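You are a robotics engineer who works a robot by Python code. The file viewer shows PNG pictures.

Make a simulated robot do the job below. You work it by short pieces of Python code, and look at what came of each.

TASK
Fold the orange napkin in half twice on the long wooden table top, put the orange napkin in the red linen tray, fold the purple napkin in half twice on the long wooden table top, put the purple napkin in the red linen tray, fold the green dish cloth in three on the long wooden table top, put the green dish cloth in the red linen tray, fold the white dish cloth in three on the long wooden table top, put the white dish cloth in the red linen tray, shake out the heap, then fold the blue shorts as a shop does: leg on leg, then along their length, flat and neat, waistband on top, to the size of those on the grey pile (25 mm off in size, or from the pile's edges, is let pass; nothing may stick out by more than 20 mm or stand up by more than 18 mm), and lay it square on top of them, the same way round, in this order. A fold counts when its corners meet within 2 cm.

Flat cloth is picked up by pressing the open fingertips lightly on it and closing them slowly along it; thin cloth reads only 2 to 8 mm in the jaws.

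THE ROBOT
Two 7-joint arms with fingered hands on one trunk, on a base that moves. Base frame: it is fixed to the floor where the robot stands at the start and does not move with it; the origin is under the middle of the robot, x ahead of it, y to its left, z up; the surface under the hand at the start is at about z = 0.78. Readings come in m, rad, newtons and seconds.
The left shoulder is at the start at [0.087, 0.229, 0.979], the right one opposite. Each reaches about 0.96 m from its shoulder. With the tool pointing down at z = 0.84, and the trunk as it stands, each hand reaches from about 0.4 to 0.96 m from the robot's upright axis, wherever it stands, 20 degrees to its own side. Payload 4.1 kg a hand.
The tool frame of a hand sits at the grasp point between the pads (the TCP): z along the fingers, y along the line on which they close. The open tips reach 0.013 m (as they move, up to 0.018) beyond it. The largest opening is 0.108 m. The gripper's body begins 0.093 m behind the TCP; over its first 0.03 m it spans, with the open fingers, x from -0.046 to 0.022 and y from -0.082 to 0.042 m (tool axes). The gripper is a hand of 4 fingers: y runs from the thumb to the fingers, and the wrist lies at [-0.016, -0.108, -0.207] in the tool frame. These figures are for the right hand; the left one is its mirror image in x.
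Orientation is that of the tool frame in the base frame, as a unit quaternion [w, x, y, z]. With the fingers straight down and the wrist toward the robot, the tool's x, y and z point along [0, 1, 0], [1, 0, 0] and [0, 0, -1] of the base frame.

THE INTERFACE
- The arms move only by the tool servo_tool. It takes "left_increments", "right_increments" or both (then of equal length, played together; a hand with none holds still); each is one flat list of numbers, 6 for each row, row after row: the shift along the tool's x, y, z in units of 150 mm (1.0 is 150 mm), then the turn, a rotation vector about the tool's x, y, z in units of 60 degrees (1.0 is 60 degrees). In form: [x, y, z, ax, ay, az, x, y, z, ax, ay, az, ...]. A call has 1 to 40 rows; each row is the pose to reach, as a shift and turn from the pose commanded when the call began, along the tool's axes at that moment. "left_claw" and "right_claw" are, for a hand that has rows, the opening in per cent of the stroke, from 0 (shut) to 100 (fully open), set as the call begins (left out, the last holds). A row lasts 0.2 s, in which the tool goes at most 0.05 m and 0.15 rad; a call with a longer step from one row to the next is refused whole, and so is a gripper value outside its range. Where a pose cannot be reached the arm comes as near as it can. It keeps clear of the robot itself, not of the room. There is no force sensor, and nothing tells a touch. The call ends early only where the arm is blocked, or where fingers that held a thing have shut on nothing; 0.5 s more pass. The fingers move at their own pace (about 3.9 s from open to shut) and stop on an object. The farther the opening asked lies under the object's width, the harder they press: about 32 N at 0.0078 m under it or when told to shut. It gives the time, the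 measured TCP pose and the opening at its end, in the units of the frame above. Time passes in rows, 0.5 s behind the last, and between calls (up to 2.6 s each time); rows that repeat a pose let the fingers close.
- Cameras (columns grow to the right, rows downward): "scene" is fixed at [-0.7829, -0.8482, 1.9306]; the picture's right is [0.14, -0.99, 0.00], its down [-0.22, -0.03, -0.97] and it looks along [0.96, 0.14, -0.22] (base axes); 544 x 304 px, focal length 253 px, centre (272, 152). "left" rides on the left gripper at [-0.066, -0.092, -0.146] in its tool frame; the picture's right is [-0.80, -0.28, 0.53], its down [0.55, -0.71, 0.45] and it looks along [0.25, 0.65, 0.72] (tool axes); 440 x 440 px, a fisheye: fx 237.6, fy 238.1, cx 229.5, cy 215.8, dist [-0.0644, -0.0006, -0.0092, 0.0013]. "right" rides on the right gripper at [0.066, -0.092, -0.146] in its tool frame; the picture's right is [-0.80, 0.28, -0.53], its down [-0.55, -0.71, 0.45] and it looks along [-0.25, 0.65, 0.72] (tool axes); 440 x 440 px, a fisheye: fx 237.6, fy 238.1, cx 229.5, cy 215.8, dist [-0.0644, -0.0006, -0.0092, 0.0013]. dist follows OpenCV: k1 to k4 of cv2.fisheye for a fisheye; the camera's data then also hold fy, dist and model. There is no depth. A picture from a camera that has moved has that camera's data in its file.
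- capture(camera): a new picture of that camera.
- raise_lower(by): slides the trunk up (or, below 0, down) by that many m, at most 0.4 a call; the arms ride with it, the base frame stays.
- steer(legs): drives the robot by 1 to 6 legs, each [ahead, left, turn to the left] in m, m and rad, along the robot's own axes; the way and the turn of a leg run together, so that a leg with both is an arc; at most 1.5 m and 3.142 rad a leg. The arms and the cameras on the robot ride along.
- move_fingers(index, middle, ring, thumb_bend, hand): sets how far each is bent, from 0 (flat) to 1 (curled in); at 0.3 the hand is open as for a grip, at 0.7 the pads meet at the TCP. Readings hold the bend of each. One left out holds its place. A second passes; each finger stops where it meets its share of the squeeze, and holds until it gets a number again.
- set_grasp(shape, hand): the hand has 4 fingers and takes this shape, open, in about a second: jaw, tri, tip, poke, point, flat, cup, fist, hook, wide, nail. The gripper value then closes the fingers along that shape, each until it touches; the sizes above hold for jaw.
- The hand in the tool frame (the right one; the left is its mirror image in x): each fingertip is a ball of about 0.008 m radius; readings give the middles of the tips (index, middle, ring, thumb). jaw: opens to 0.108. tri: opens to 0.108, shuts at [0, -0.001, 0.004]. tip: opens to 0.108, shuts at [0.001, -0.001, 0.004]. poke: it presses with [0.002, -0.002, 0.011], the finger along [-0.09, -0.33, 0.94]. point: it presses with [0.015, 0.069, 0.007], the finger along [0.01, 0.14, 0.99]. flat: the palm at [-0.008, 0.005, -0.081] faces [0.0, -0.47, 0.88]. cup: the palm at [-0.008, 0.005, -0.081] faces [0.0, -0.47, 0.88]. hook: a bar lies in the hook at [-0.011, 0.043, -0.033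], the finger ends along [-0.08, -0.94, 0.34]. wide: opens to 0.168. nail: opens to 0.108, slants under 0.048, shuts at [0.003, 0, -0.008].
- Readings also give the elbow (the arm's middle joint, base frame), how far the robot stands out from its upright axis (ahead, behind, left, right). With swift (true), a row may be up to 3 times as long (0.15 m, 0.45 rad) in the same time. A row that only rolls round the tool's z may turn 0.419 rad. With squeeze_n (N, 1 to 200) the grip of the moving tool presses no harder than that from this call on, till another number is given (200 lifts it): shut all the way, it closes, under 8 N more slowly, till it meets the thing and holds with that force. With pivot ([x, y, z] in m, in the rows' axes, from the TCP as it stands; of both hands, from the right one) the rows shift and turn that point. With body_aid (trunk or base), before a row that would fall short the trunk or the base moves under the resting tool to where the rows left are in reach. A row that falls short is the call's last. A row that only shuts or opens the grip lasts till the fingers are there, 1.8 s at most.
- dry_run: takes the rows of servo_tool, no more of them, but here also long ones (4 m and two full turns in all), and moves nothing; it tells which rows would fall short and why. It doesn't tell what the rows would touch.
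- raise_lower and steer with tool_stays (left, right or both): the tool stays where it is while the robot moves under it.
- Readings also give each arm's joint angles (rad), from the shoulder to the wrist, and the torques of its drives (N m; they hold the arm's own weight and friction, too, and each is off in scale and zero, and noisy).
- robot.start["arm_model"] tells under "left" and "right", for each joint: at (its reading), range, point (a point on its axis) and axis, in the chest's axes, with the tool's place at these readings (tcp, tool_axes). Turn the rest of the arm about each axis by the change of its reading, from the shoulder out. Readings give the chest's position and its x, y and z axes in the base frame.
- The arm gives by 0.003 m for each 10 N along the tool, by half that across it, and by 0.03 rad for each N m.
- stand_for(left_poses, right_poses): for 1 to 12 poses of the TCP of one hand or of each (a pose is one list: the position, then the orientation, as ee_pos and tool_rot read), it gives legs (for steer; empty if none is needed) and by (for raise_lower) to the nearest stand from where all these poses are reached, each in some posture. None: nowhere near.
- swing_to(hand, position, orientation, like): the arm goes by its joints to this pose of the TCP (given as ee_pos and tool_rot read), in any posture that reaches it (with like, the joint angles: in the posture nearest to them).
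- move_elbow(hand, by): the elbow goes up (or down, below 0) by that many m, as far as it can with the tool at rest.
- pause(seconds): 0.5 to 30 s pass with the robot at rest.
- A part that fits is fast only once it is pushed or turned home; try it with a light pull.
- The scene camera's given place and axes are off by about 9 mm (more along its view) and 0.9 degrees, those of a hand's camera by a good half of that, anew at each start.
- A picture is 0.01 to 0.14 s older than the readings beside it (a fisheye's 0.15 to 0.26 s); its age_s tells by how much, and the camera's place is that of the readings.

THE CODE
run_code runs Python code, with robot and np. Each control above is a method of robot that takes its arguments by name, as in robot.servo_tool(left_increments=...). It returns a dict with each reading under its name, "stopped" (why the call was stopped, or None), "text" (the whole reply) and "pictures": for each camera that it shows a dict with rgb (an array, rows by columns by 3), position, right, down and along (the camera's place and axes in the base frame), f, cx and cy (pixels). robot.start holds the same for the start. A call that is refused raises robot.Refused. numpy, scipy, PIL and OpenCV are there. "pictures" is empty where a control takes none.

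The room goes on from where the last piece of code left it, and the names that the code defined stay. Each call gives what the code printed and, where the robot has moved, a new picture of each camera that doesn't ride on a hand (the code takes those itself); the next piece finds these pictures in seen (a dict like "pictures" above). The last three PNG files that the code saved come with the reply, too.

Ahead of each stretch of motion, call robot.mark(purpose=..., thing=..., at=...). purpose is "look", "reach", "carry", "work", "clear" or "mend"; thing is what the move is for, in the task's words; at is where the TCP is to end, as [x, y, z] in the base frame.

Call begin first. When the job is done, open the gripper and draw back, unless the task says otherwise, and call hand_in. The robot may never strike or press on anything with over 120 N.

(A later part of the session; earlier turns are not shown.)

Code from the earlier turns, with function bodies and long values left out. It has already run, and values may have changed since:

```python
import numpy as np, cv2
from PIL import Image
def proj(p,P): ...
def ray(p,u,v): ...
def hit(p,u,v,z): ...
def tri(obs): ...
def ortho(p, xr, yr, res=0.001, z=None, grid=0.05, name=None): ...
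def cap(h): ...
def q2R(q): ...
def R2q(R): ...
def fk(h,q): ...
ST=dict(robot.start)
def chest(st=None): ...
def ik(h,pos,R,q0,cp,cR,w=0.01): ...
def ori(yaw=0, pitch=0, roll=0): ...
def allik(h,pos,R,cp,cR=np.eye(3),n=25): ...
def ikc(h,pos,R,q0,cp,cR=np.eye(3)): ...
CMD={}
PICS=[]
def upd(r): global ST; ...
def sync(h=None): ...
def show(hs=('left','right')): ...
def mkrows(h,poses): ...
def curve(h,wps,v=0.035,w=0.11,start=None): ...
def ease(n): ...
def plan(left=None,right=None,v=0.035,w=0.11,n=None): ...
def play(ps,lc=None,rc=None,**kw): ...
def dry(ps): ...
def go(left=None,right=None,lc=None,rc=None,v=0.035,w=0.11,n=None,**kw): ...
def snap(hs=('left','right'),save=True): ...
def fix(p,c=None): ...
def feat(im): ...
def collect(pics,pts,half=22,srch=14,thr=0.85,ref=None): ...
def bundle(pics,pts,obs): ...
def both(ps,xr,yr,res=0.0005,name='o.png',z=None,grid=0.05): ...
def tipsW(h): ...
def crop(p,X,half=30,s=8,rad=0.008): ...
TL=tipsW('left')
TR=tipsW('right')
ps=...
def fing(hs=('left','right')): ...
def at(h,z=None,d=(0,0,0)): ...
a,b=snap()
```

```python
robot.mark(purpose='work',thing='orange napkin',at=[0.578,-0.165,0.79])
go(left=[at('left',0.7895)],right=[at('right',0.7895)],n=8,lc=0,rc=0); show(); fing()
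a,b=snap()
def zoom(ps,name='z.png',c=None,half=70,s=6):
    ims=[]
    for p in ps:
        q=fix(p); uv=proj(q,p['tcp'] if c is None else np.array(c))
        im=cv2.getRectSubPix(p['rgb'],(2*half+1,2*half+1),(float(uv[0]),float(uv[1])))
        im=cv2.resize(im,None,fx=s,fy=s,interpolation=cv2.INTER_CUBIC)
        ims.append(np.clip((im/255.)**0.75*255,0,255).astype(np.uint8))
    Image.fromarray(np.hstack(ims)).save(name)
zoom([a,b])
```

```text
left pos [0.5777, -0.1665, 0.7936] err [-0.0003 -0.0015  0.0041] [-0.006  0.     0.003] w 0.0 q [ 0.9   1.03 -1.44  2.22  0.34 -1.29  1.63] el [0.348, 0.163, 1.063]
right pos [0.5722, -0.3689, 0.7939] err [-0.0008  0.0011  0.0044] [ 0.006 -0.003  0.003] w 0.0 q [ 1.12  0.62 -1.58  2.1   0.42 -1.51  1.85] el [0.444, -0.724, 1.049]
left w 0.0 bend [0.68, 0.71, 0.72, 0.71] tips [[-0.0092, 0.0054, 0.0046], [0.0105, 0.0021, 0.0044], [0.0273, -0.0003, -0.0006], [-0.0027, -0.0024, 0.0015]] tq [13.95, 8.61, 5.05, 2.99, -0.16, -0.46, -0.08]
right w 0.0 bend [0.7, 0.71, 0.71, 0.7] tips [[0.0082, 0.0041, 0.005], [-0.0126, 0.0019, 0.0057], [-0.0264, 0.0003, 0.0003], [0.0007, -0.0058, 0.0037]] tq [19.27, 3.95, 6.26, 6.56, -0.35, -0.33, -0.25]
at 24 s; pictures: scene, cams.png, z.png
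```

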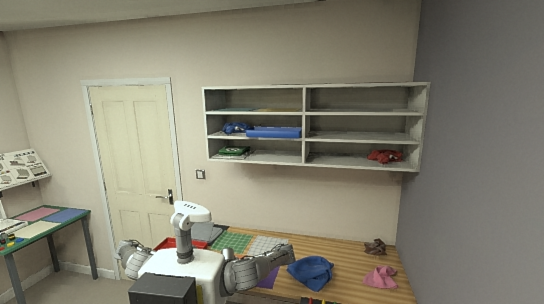

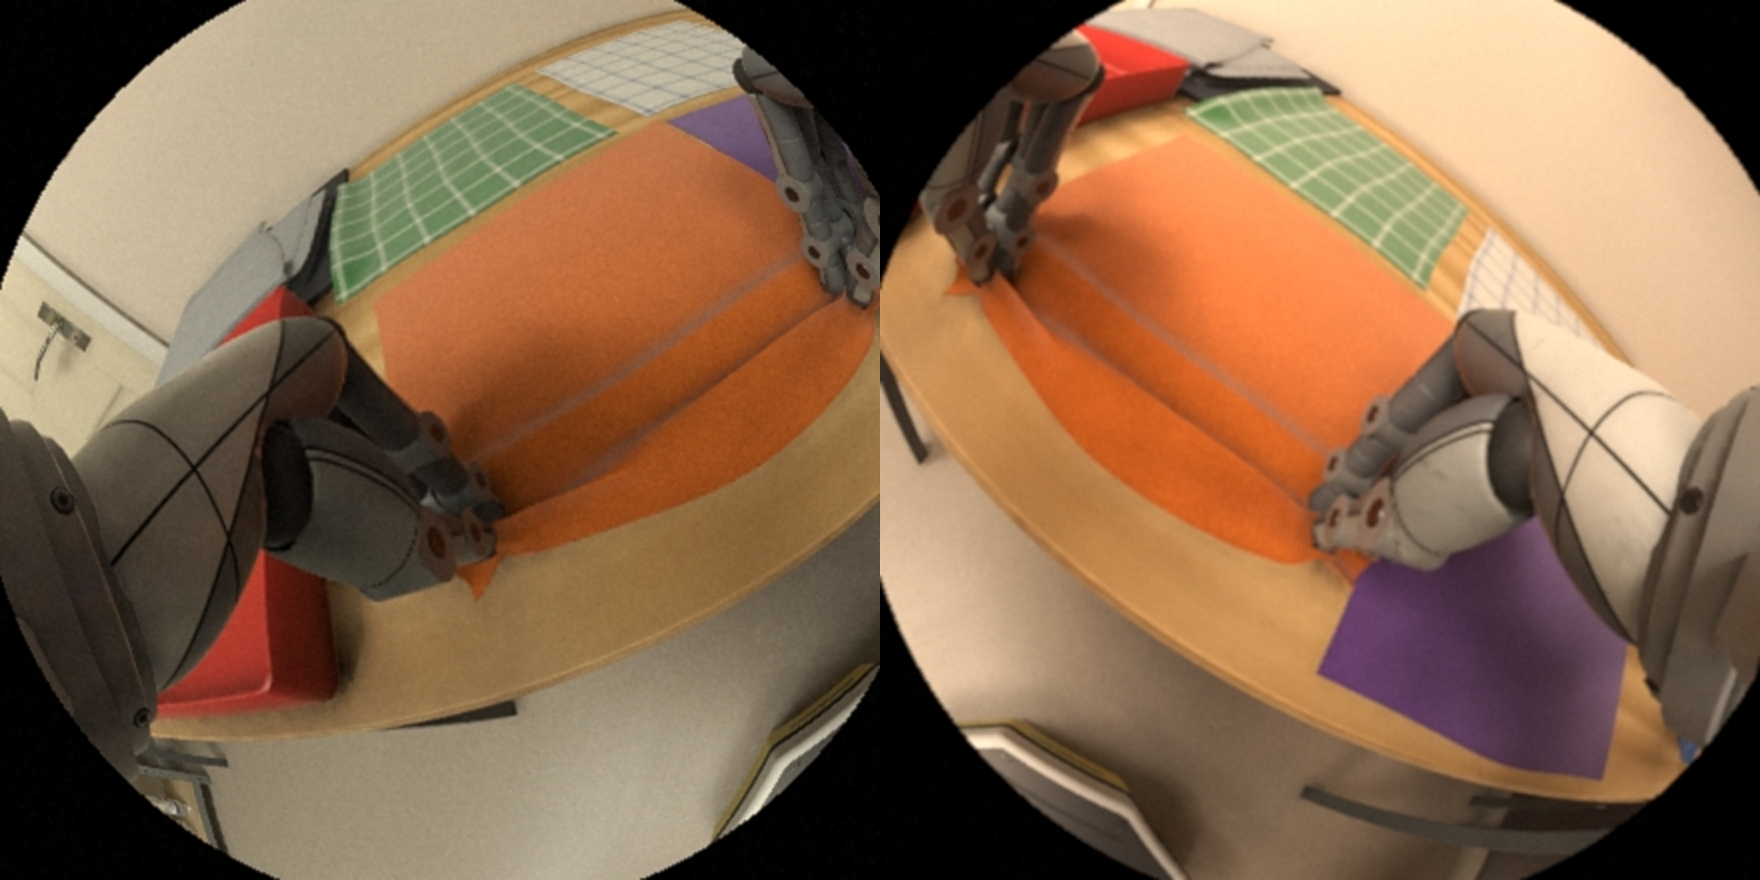

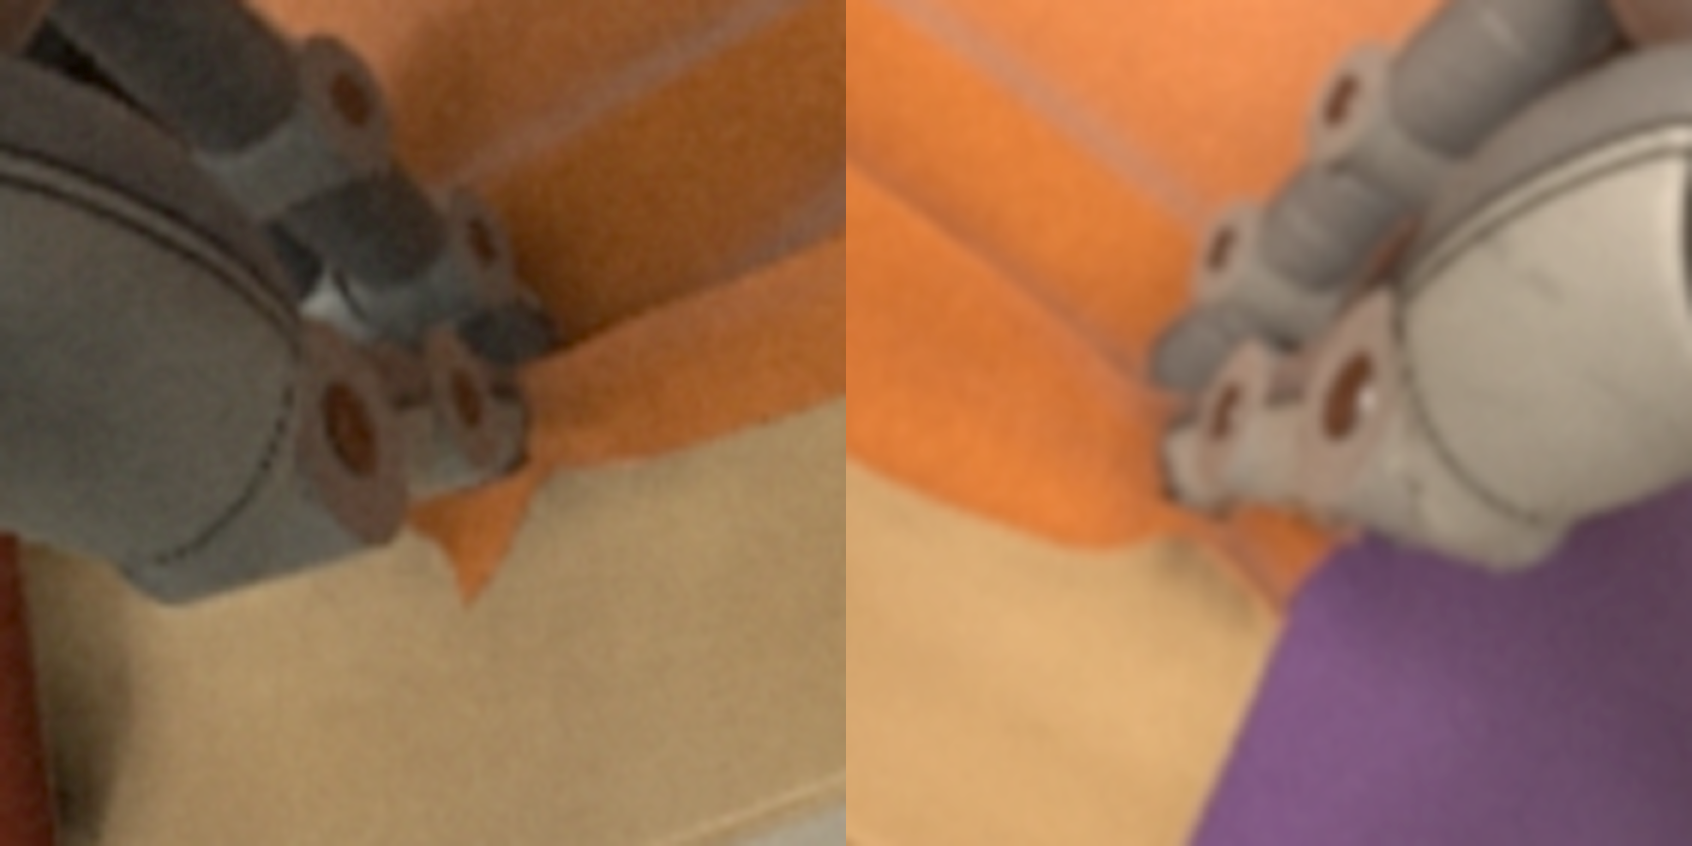

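```python
both([a,b],(0.48,0.88),(-0.48,-0.08),z=0.78)
robot.mark(purpose='work',thing='orange napkin',at=[0.76,-0.168,0.805])
go(left=[[0.592,-0.166,0.83],[0.66,-0.168,0.872]],right=[[0.587,-0.370,0.83],[0.655,-0.372,0.872]],v=0.018); show(); fing()
a,b=snap()
```

```text
left pos [0.6599, -0.1684, 0.8728] err [-0.0001 -0.0004  0.0008] [-0.001  0.004  0.003] w 0.0 q [ 1.11  1.03 -1.36  2.1   0.64 -1.25  1.5 ] el [0.385, 0.145, 1.122]
right pos [0.6552, -0.3716, 0.8726] err [0.0002 0.0004 0.0006] [ 0.004 -0.001  0.003] w 0.0 q [ 1.27  0.67 -1.46  1.98  0.65 -1.42  1.7 ] el [0.463, -0.721, 1.112]
left w 0.0 bend [0.68, 0.71, 0.72, 0.71] tips [[-0.0092, 0.0054, 0.0046], [0.0107, 0.0024, 0.005], [0.0273, -0.0003, -0.0006], [-0.0027, -0.0024, 0.0015]] tq [21.44, 9.17, 9.35, 1.59, -1.56, -0.71, 0.03]
right w 0.0 bend [0.7, 0.71, 0.71, 0.7] tips [[0.0081, 0.0061, 0.0052], [-0.0111, 0.0015, 0.0049], [-0.0264, 0.0003, 0.0003], [0.0017, -0.0046, 0.0035]] tq [25.6, 7.01, 10.23, 5.12, -2.29, -0.77, -0.23]
at 26 s; pictures: scene, o.png, cams.png
```

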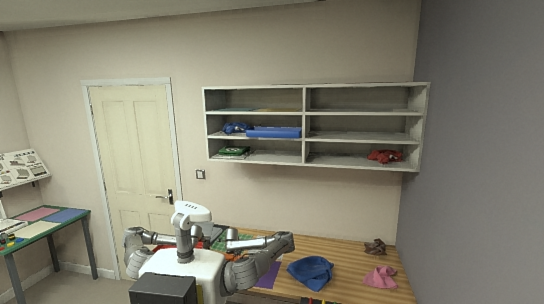

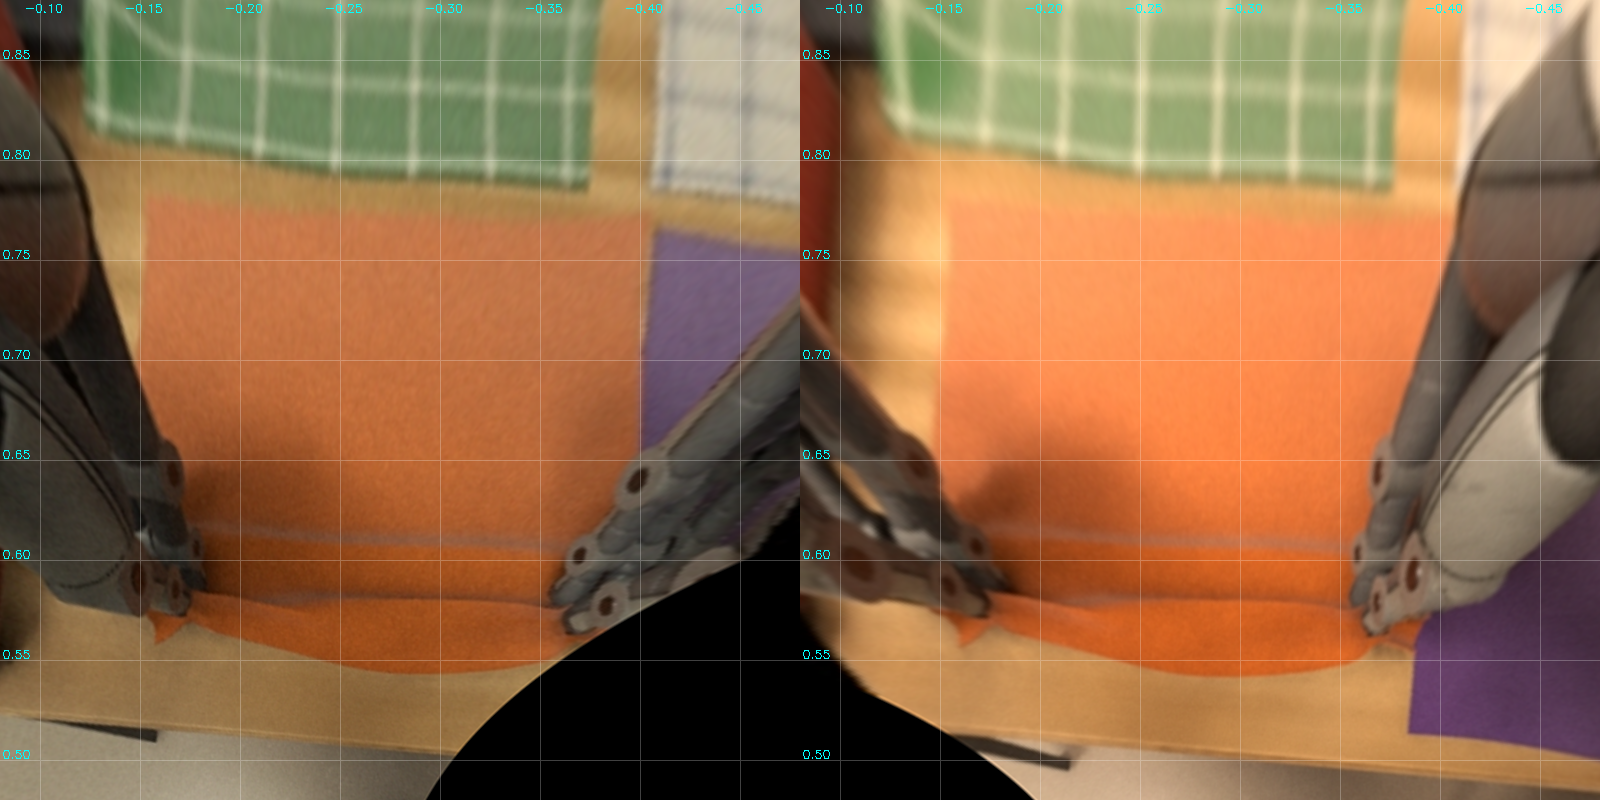

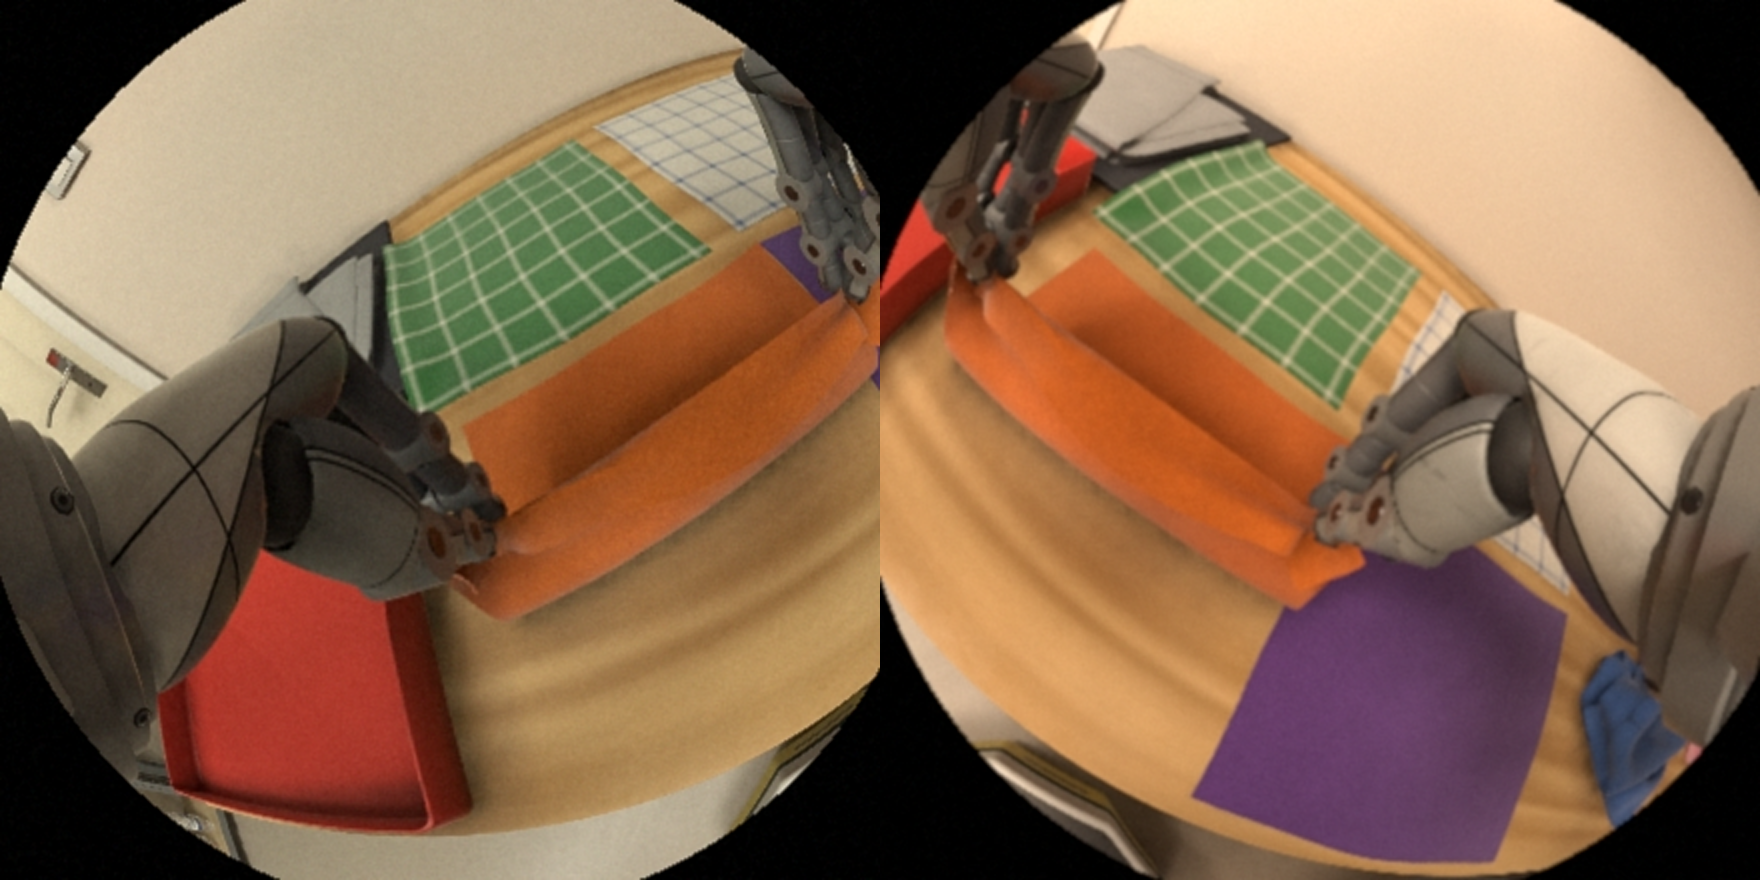

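```python
both([a,b],(0.52,0.92),(-0.48,-0.08),name='o0.png')
go(left=[[0.725,-0.171,0.852],[0.762,-0.174,0.808]],right=[[0.720,-0.376,0.852],[0.755,-0.379,0.808]],v=0.018); show()
a,b=snap(); both([a,b],(0.52,0.92),(-0.48,-0.08))
```

```text
left pos [0.7622, -0.1742, 0.8086] err [ 0.0002 -0.0002  0.0006] [-0.001  0.004  0.003] w 0.0 q [ 1.11  0.83 -1.39  1.65  0.66 -1.04  1.35] el [0.422, 0.087, 1.085]
right pos [0.7554, -0.3781, 0.8092] err [0.0004 0.0009 0.0012] [ 0.007 -0.001  0.003] w 0.0 q [ 1.23  0.55 -1.48  1.55  0.65 -1.15  1.52] el [0.468, -0.684, 1.082]
at 28 s; pictures: scene, o0.png, cams.png, o.png
```

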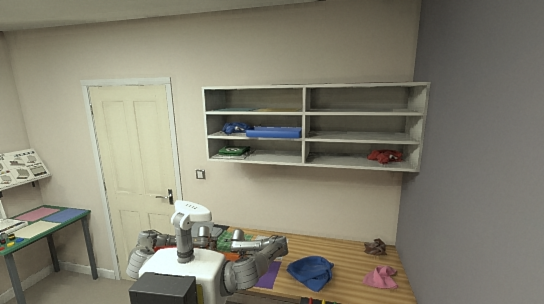

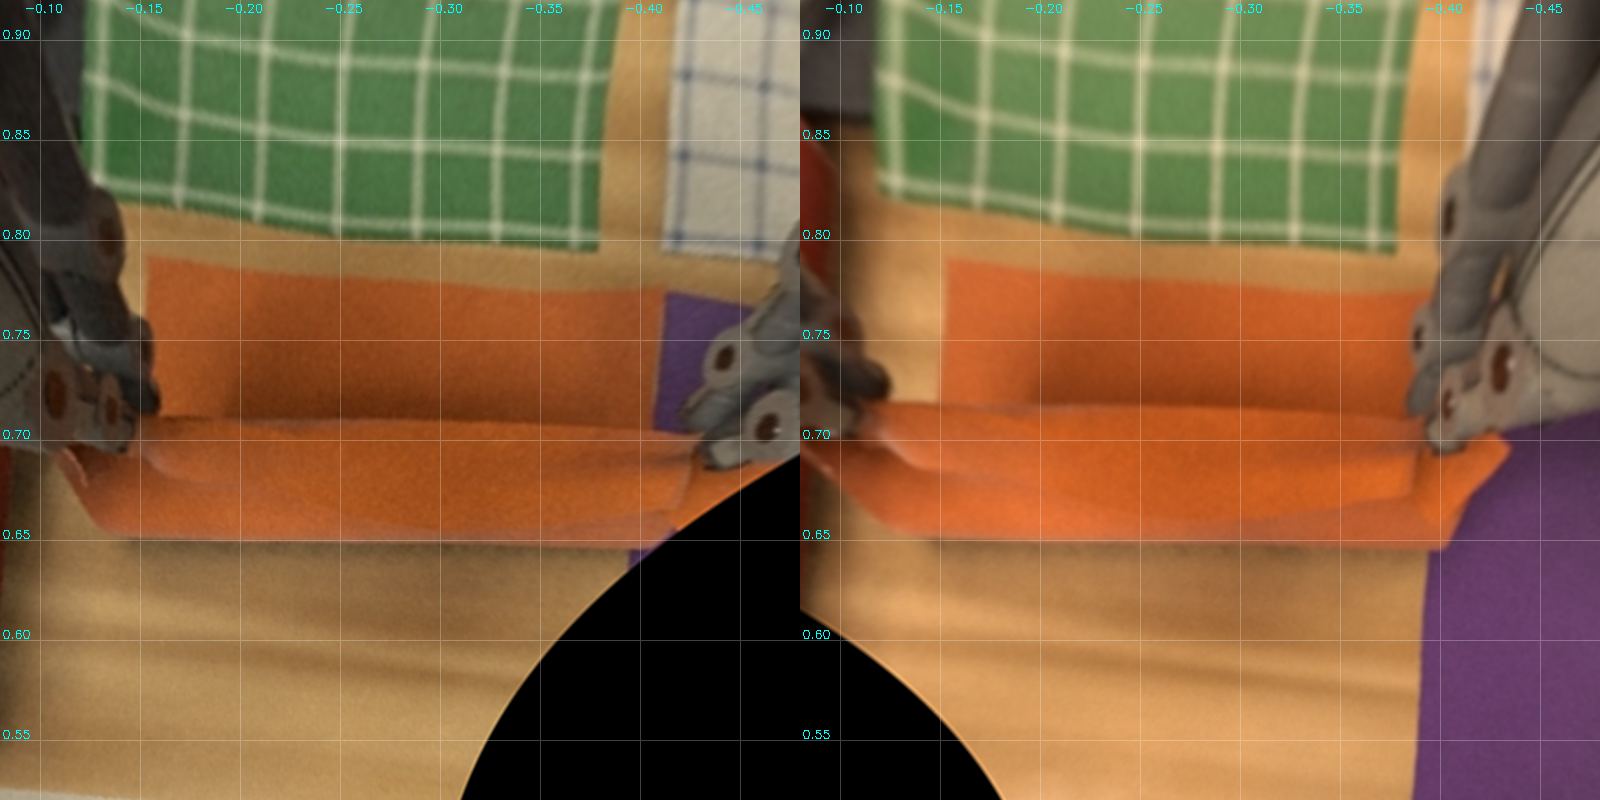

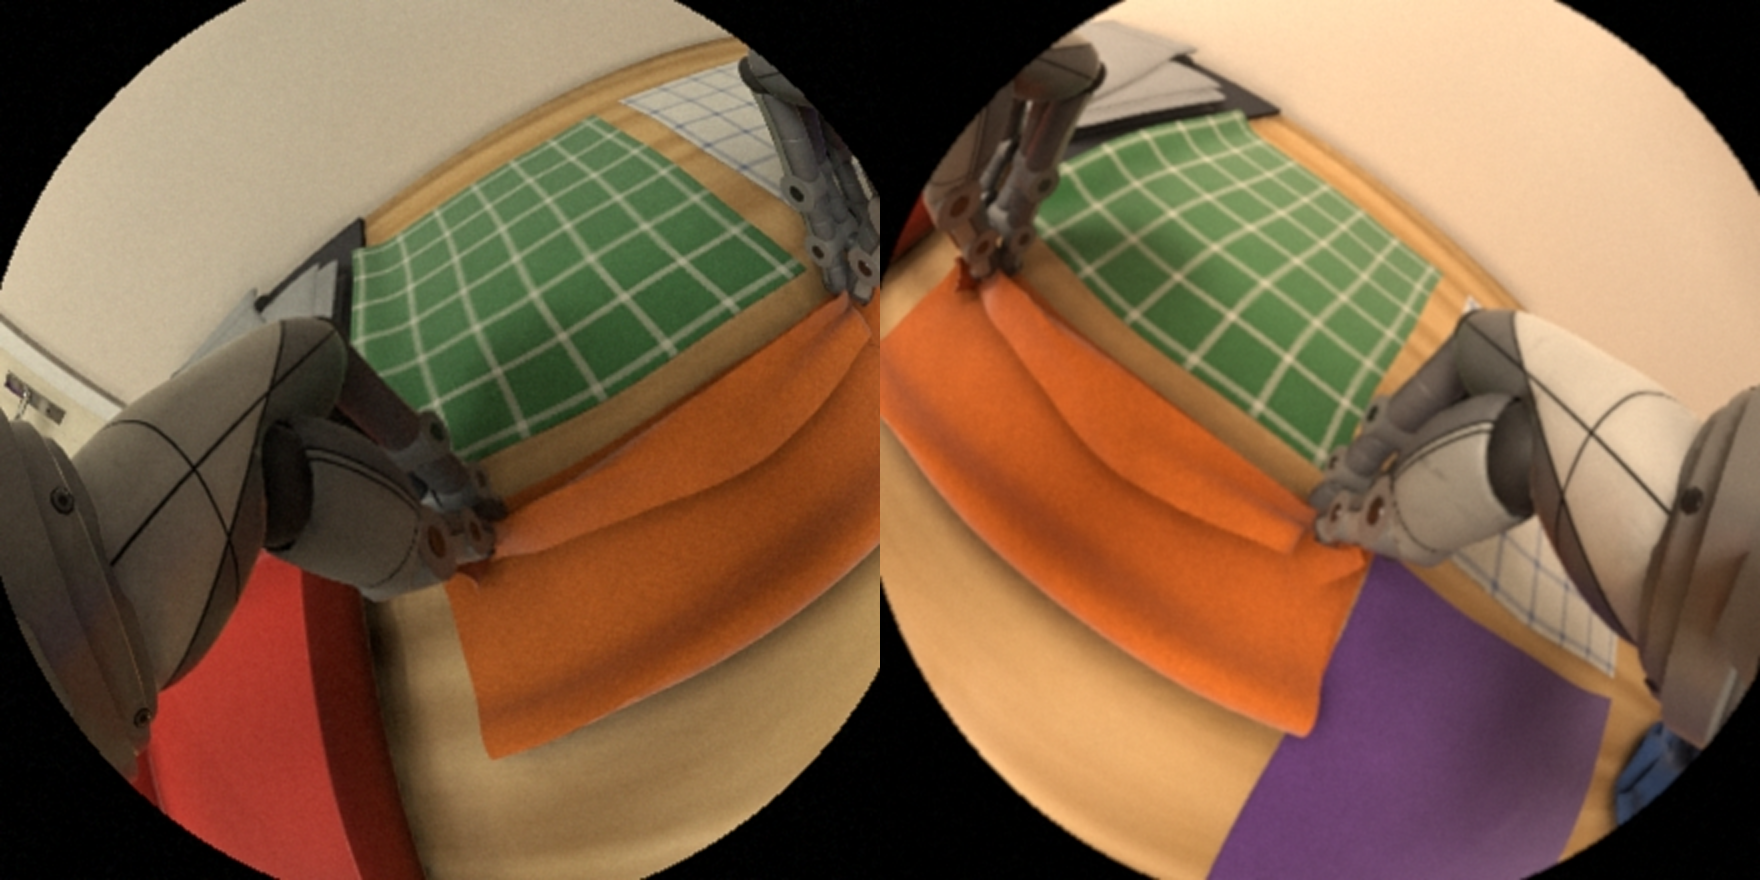

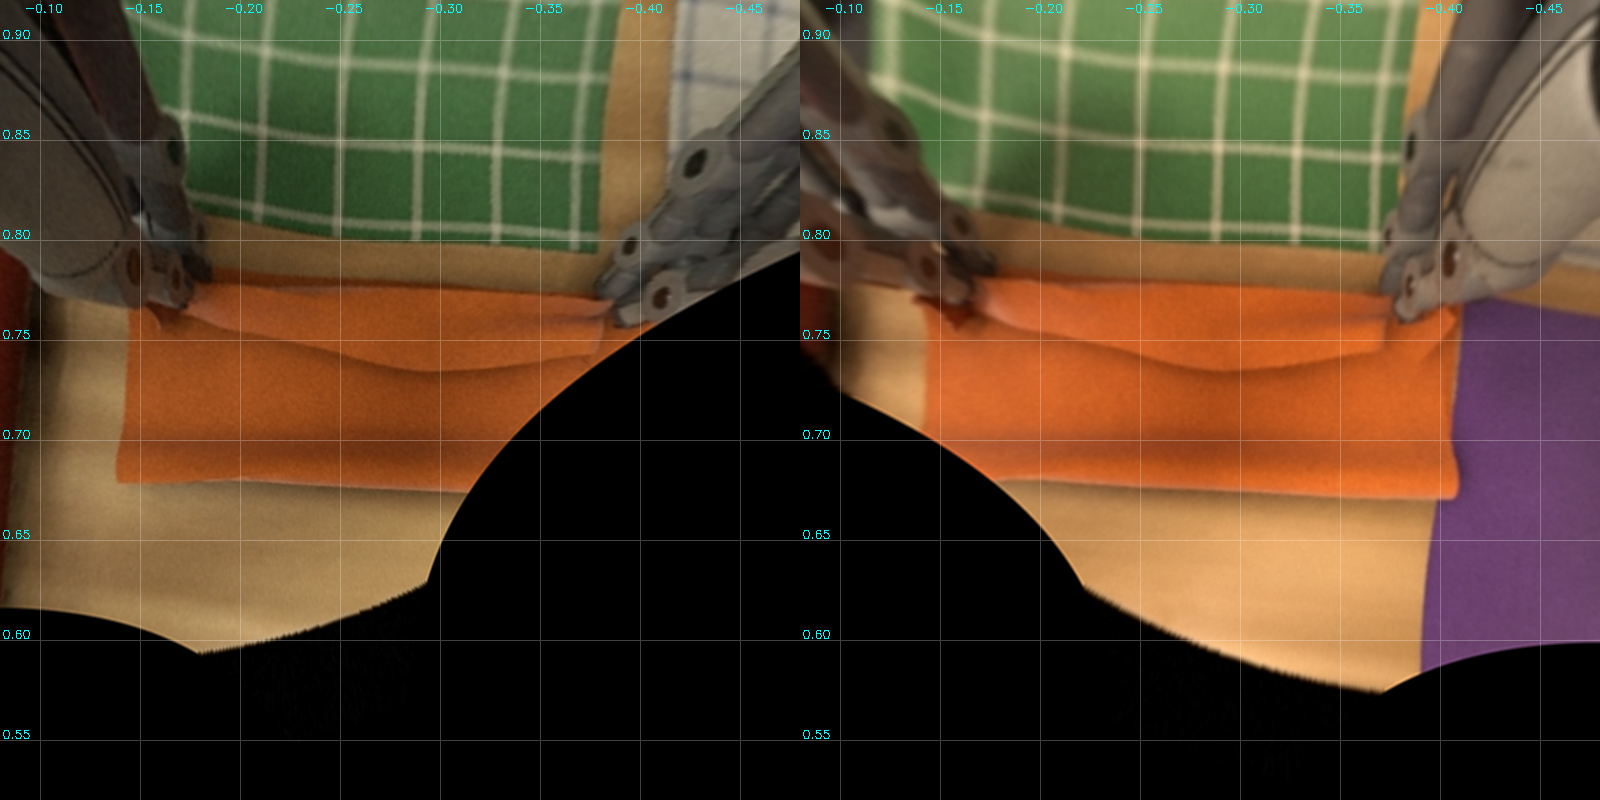

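```python
go(left=[[0.747,-0.177,0.815]],right=[[0.738,-0.380,0.815]],v=0.01)
a,b=snap(save=False); both([a,b],(0.52,0.92),(-0.48,-0.08),name='o0.png')
robot.mark(purpose='clear',thing='orange napkin',at=[0.73,-0.175,0.88])
go(left=[at('left',d=(0,0,0.004))],right=[at('right',d=(0,0,0.004))],n=5,lc=50,rc=50)
go(left=[[0.735,-0.172,0.89]],right=[[0.725,-0.385,0.89]],v=0.025); show()
a,b=snap(); both([a,b],(0.52,0.92),(-0.48,-0.08))
```

```text
left pos [0.7348, -0.1714, 0.89] err [-0.0002  0.0006  0.    ] [-0.001  0.004  0.006] w 0.0537 q [ 1.19  0.94 -1.34  1.86  0.76 -1.17  1.36] el [0.414, 0.113, 1.132]
right pos [0.7249, -0.3853, 0.8898] err [-0.0001 -0.0003 -0.0002] [ 0.003 -0.003  0.003] w 0.0541 q [ 1.32  0.66 -1.43  1.78  0.74 -1.3   1.55] el [0.469, -0.713, 1.131]
at 33 s; pictures: scene, o0.png, cams.png, o.png
```

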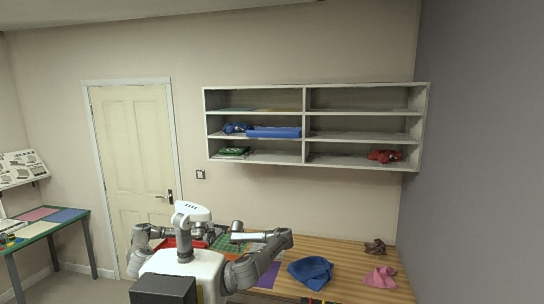

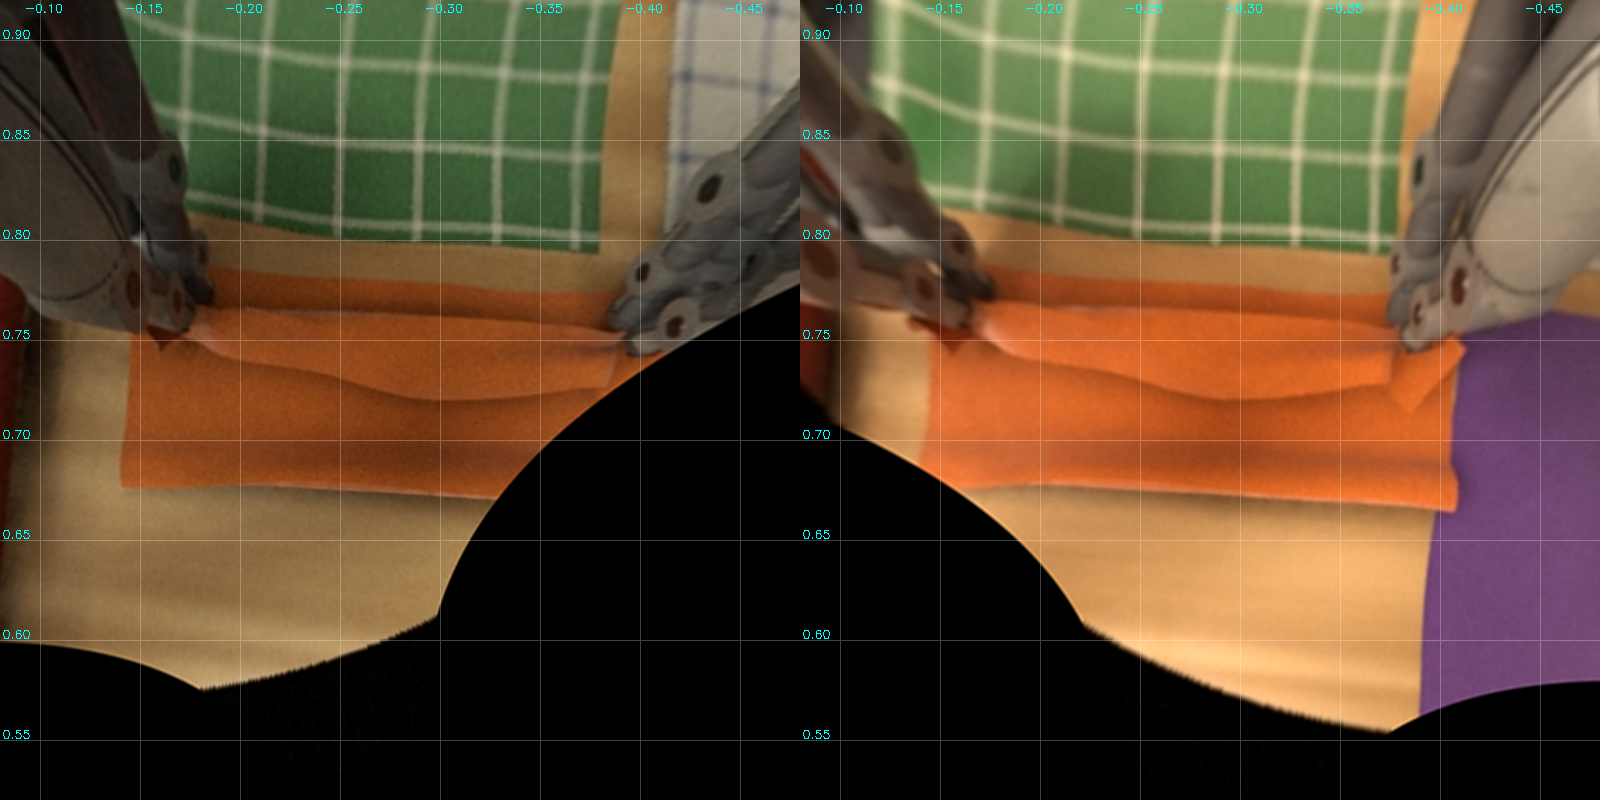

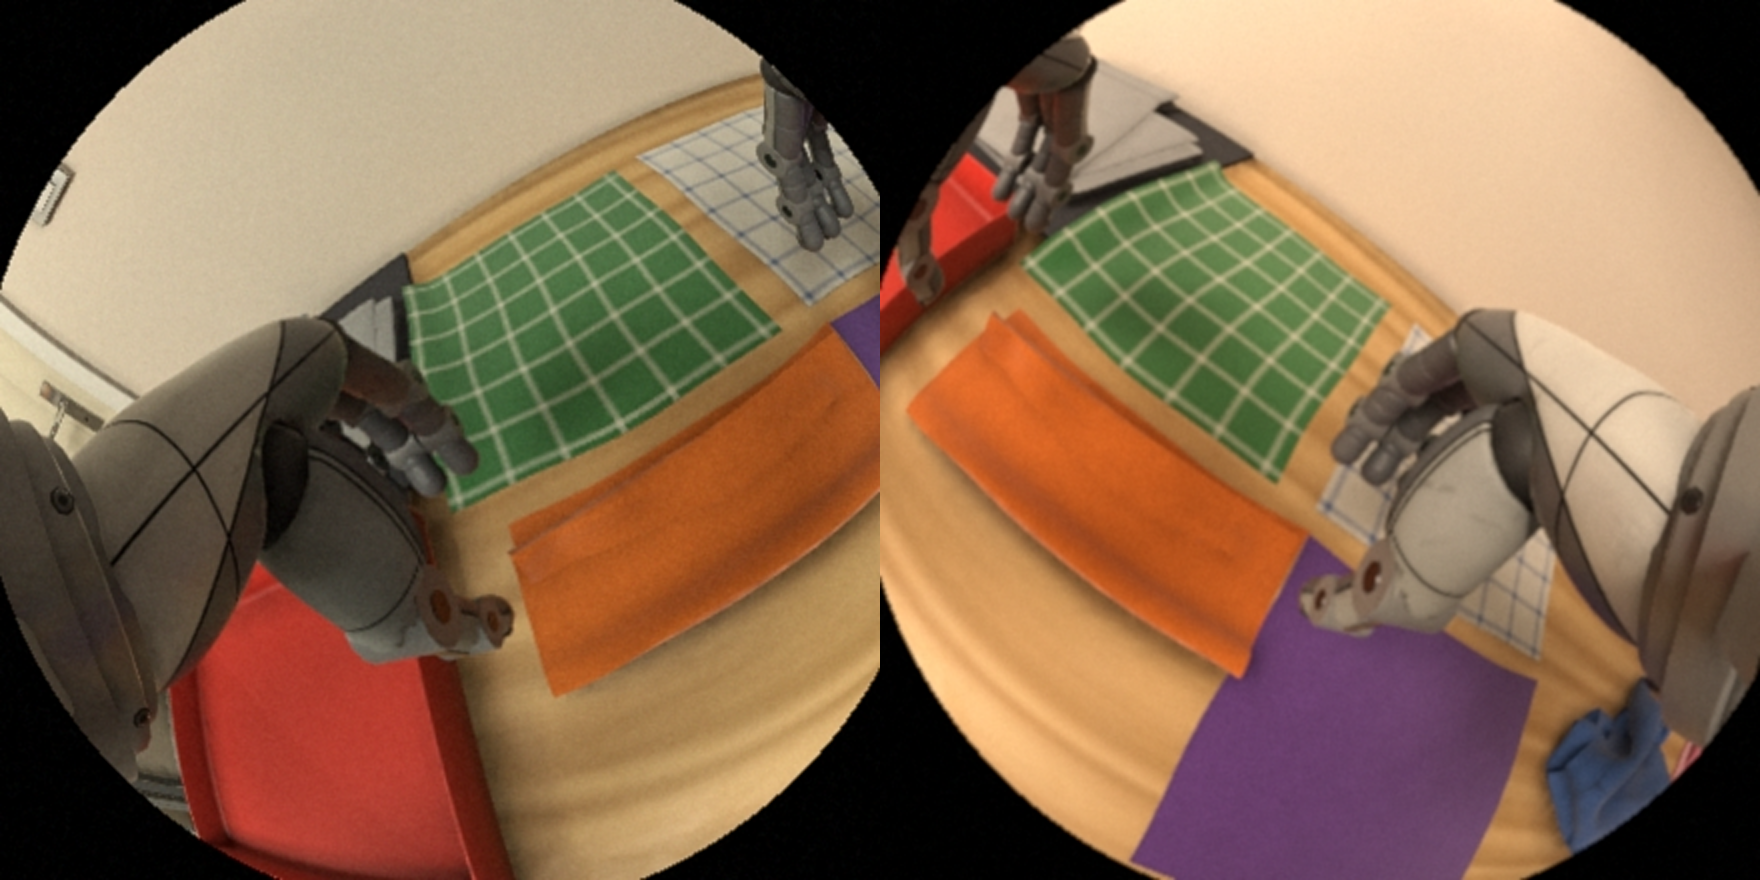

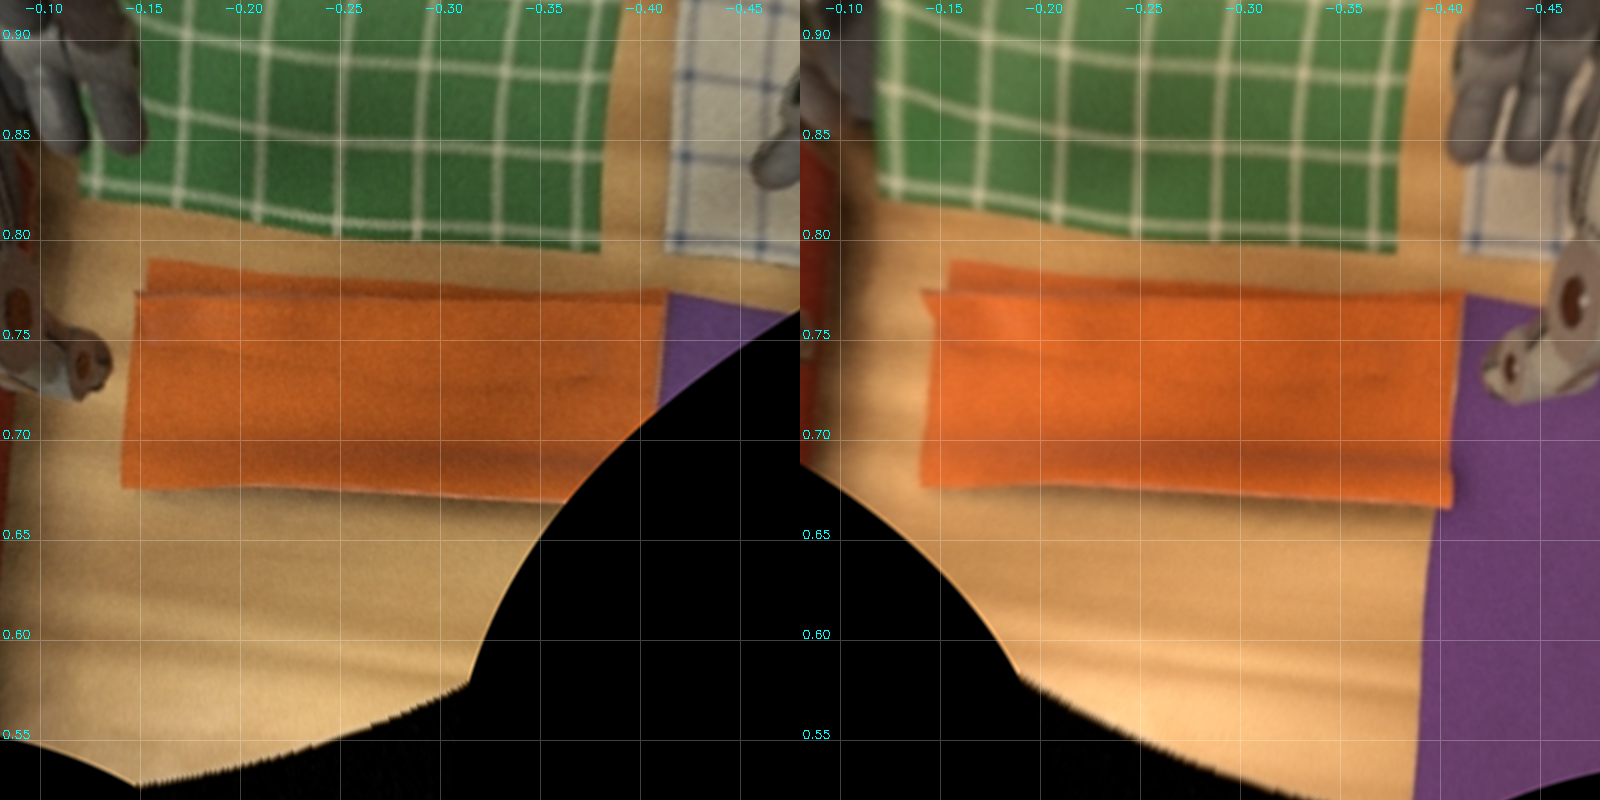

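```python
zoom([a,b],'z1.png',c=[0.72,-0.145,0.785],half=55,s=8)
zoom([PICS[-3],b],'z2.png',c=[0.70,-0.405,0.785],half=55,s=8)
ims=[np.hstack([ortho(fix(p),(0.64,0.82),(-0.45,-0.1),0.0005,z=z) for p in (a,b)]) for z in (0.787,0.797,0.807)]
Image.fromarray(np.vstack(ims)).save('o.png')
```

```text
at 33 s; pictures: z1.png, z2.png, o.png
```

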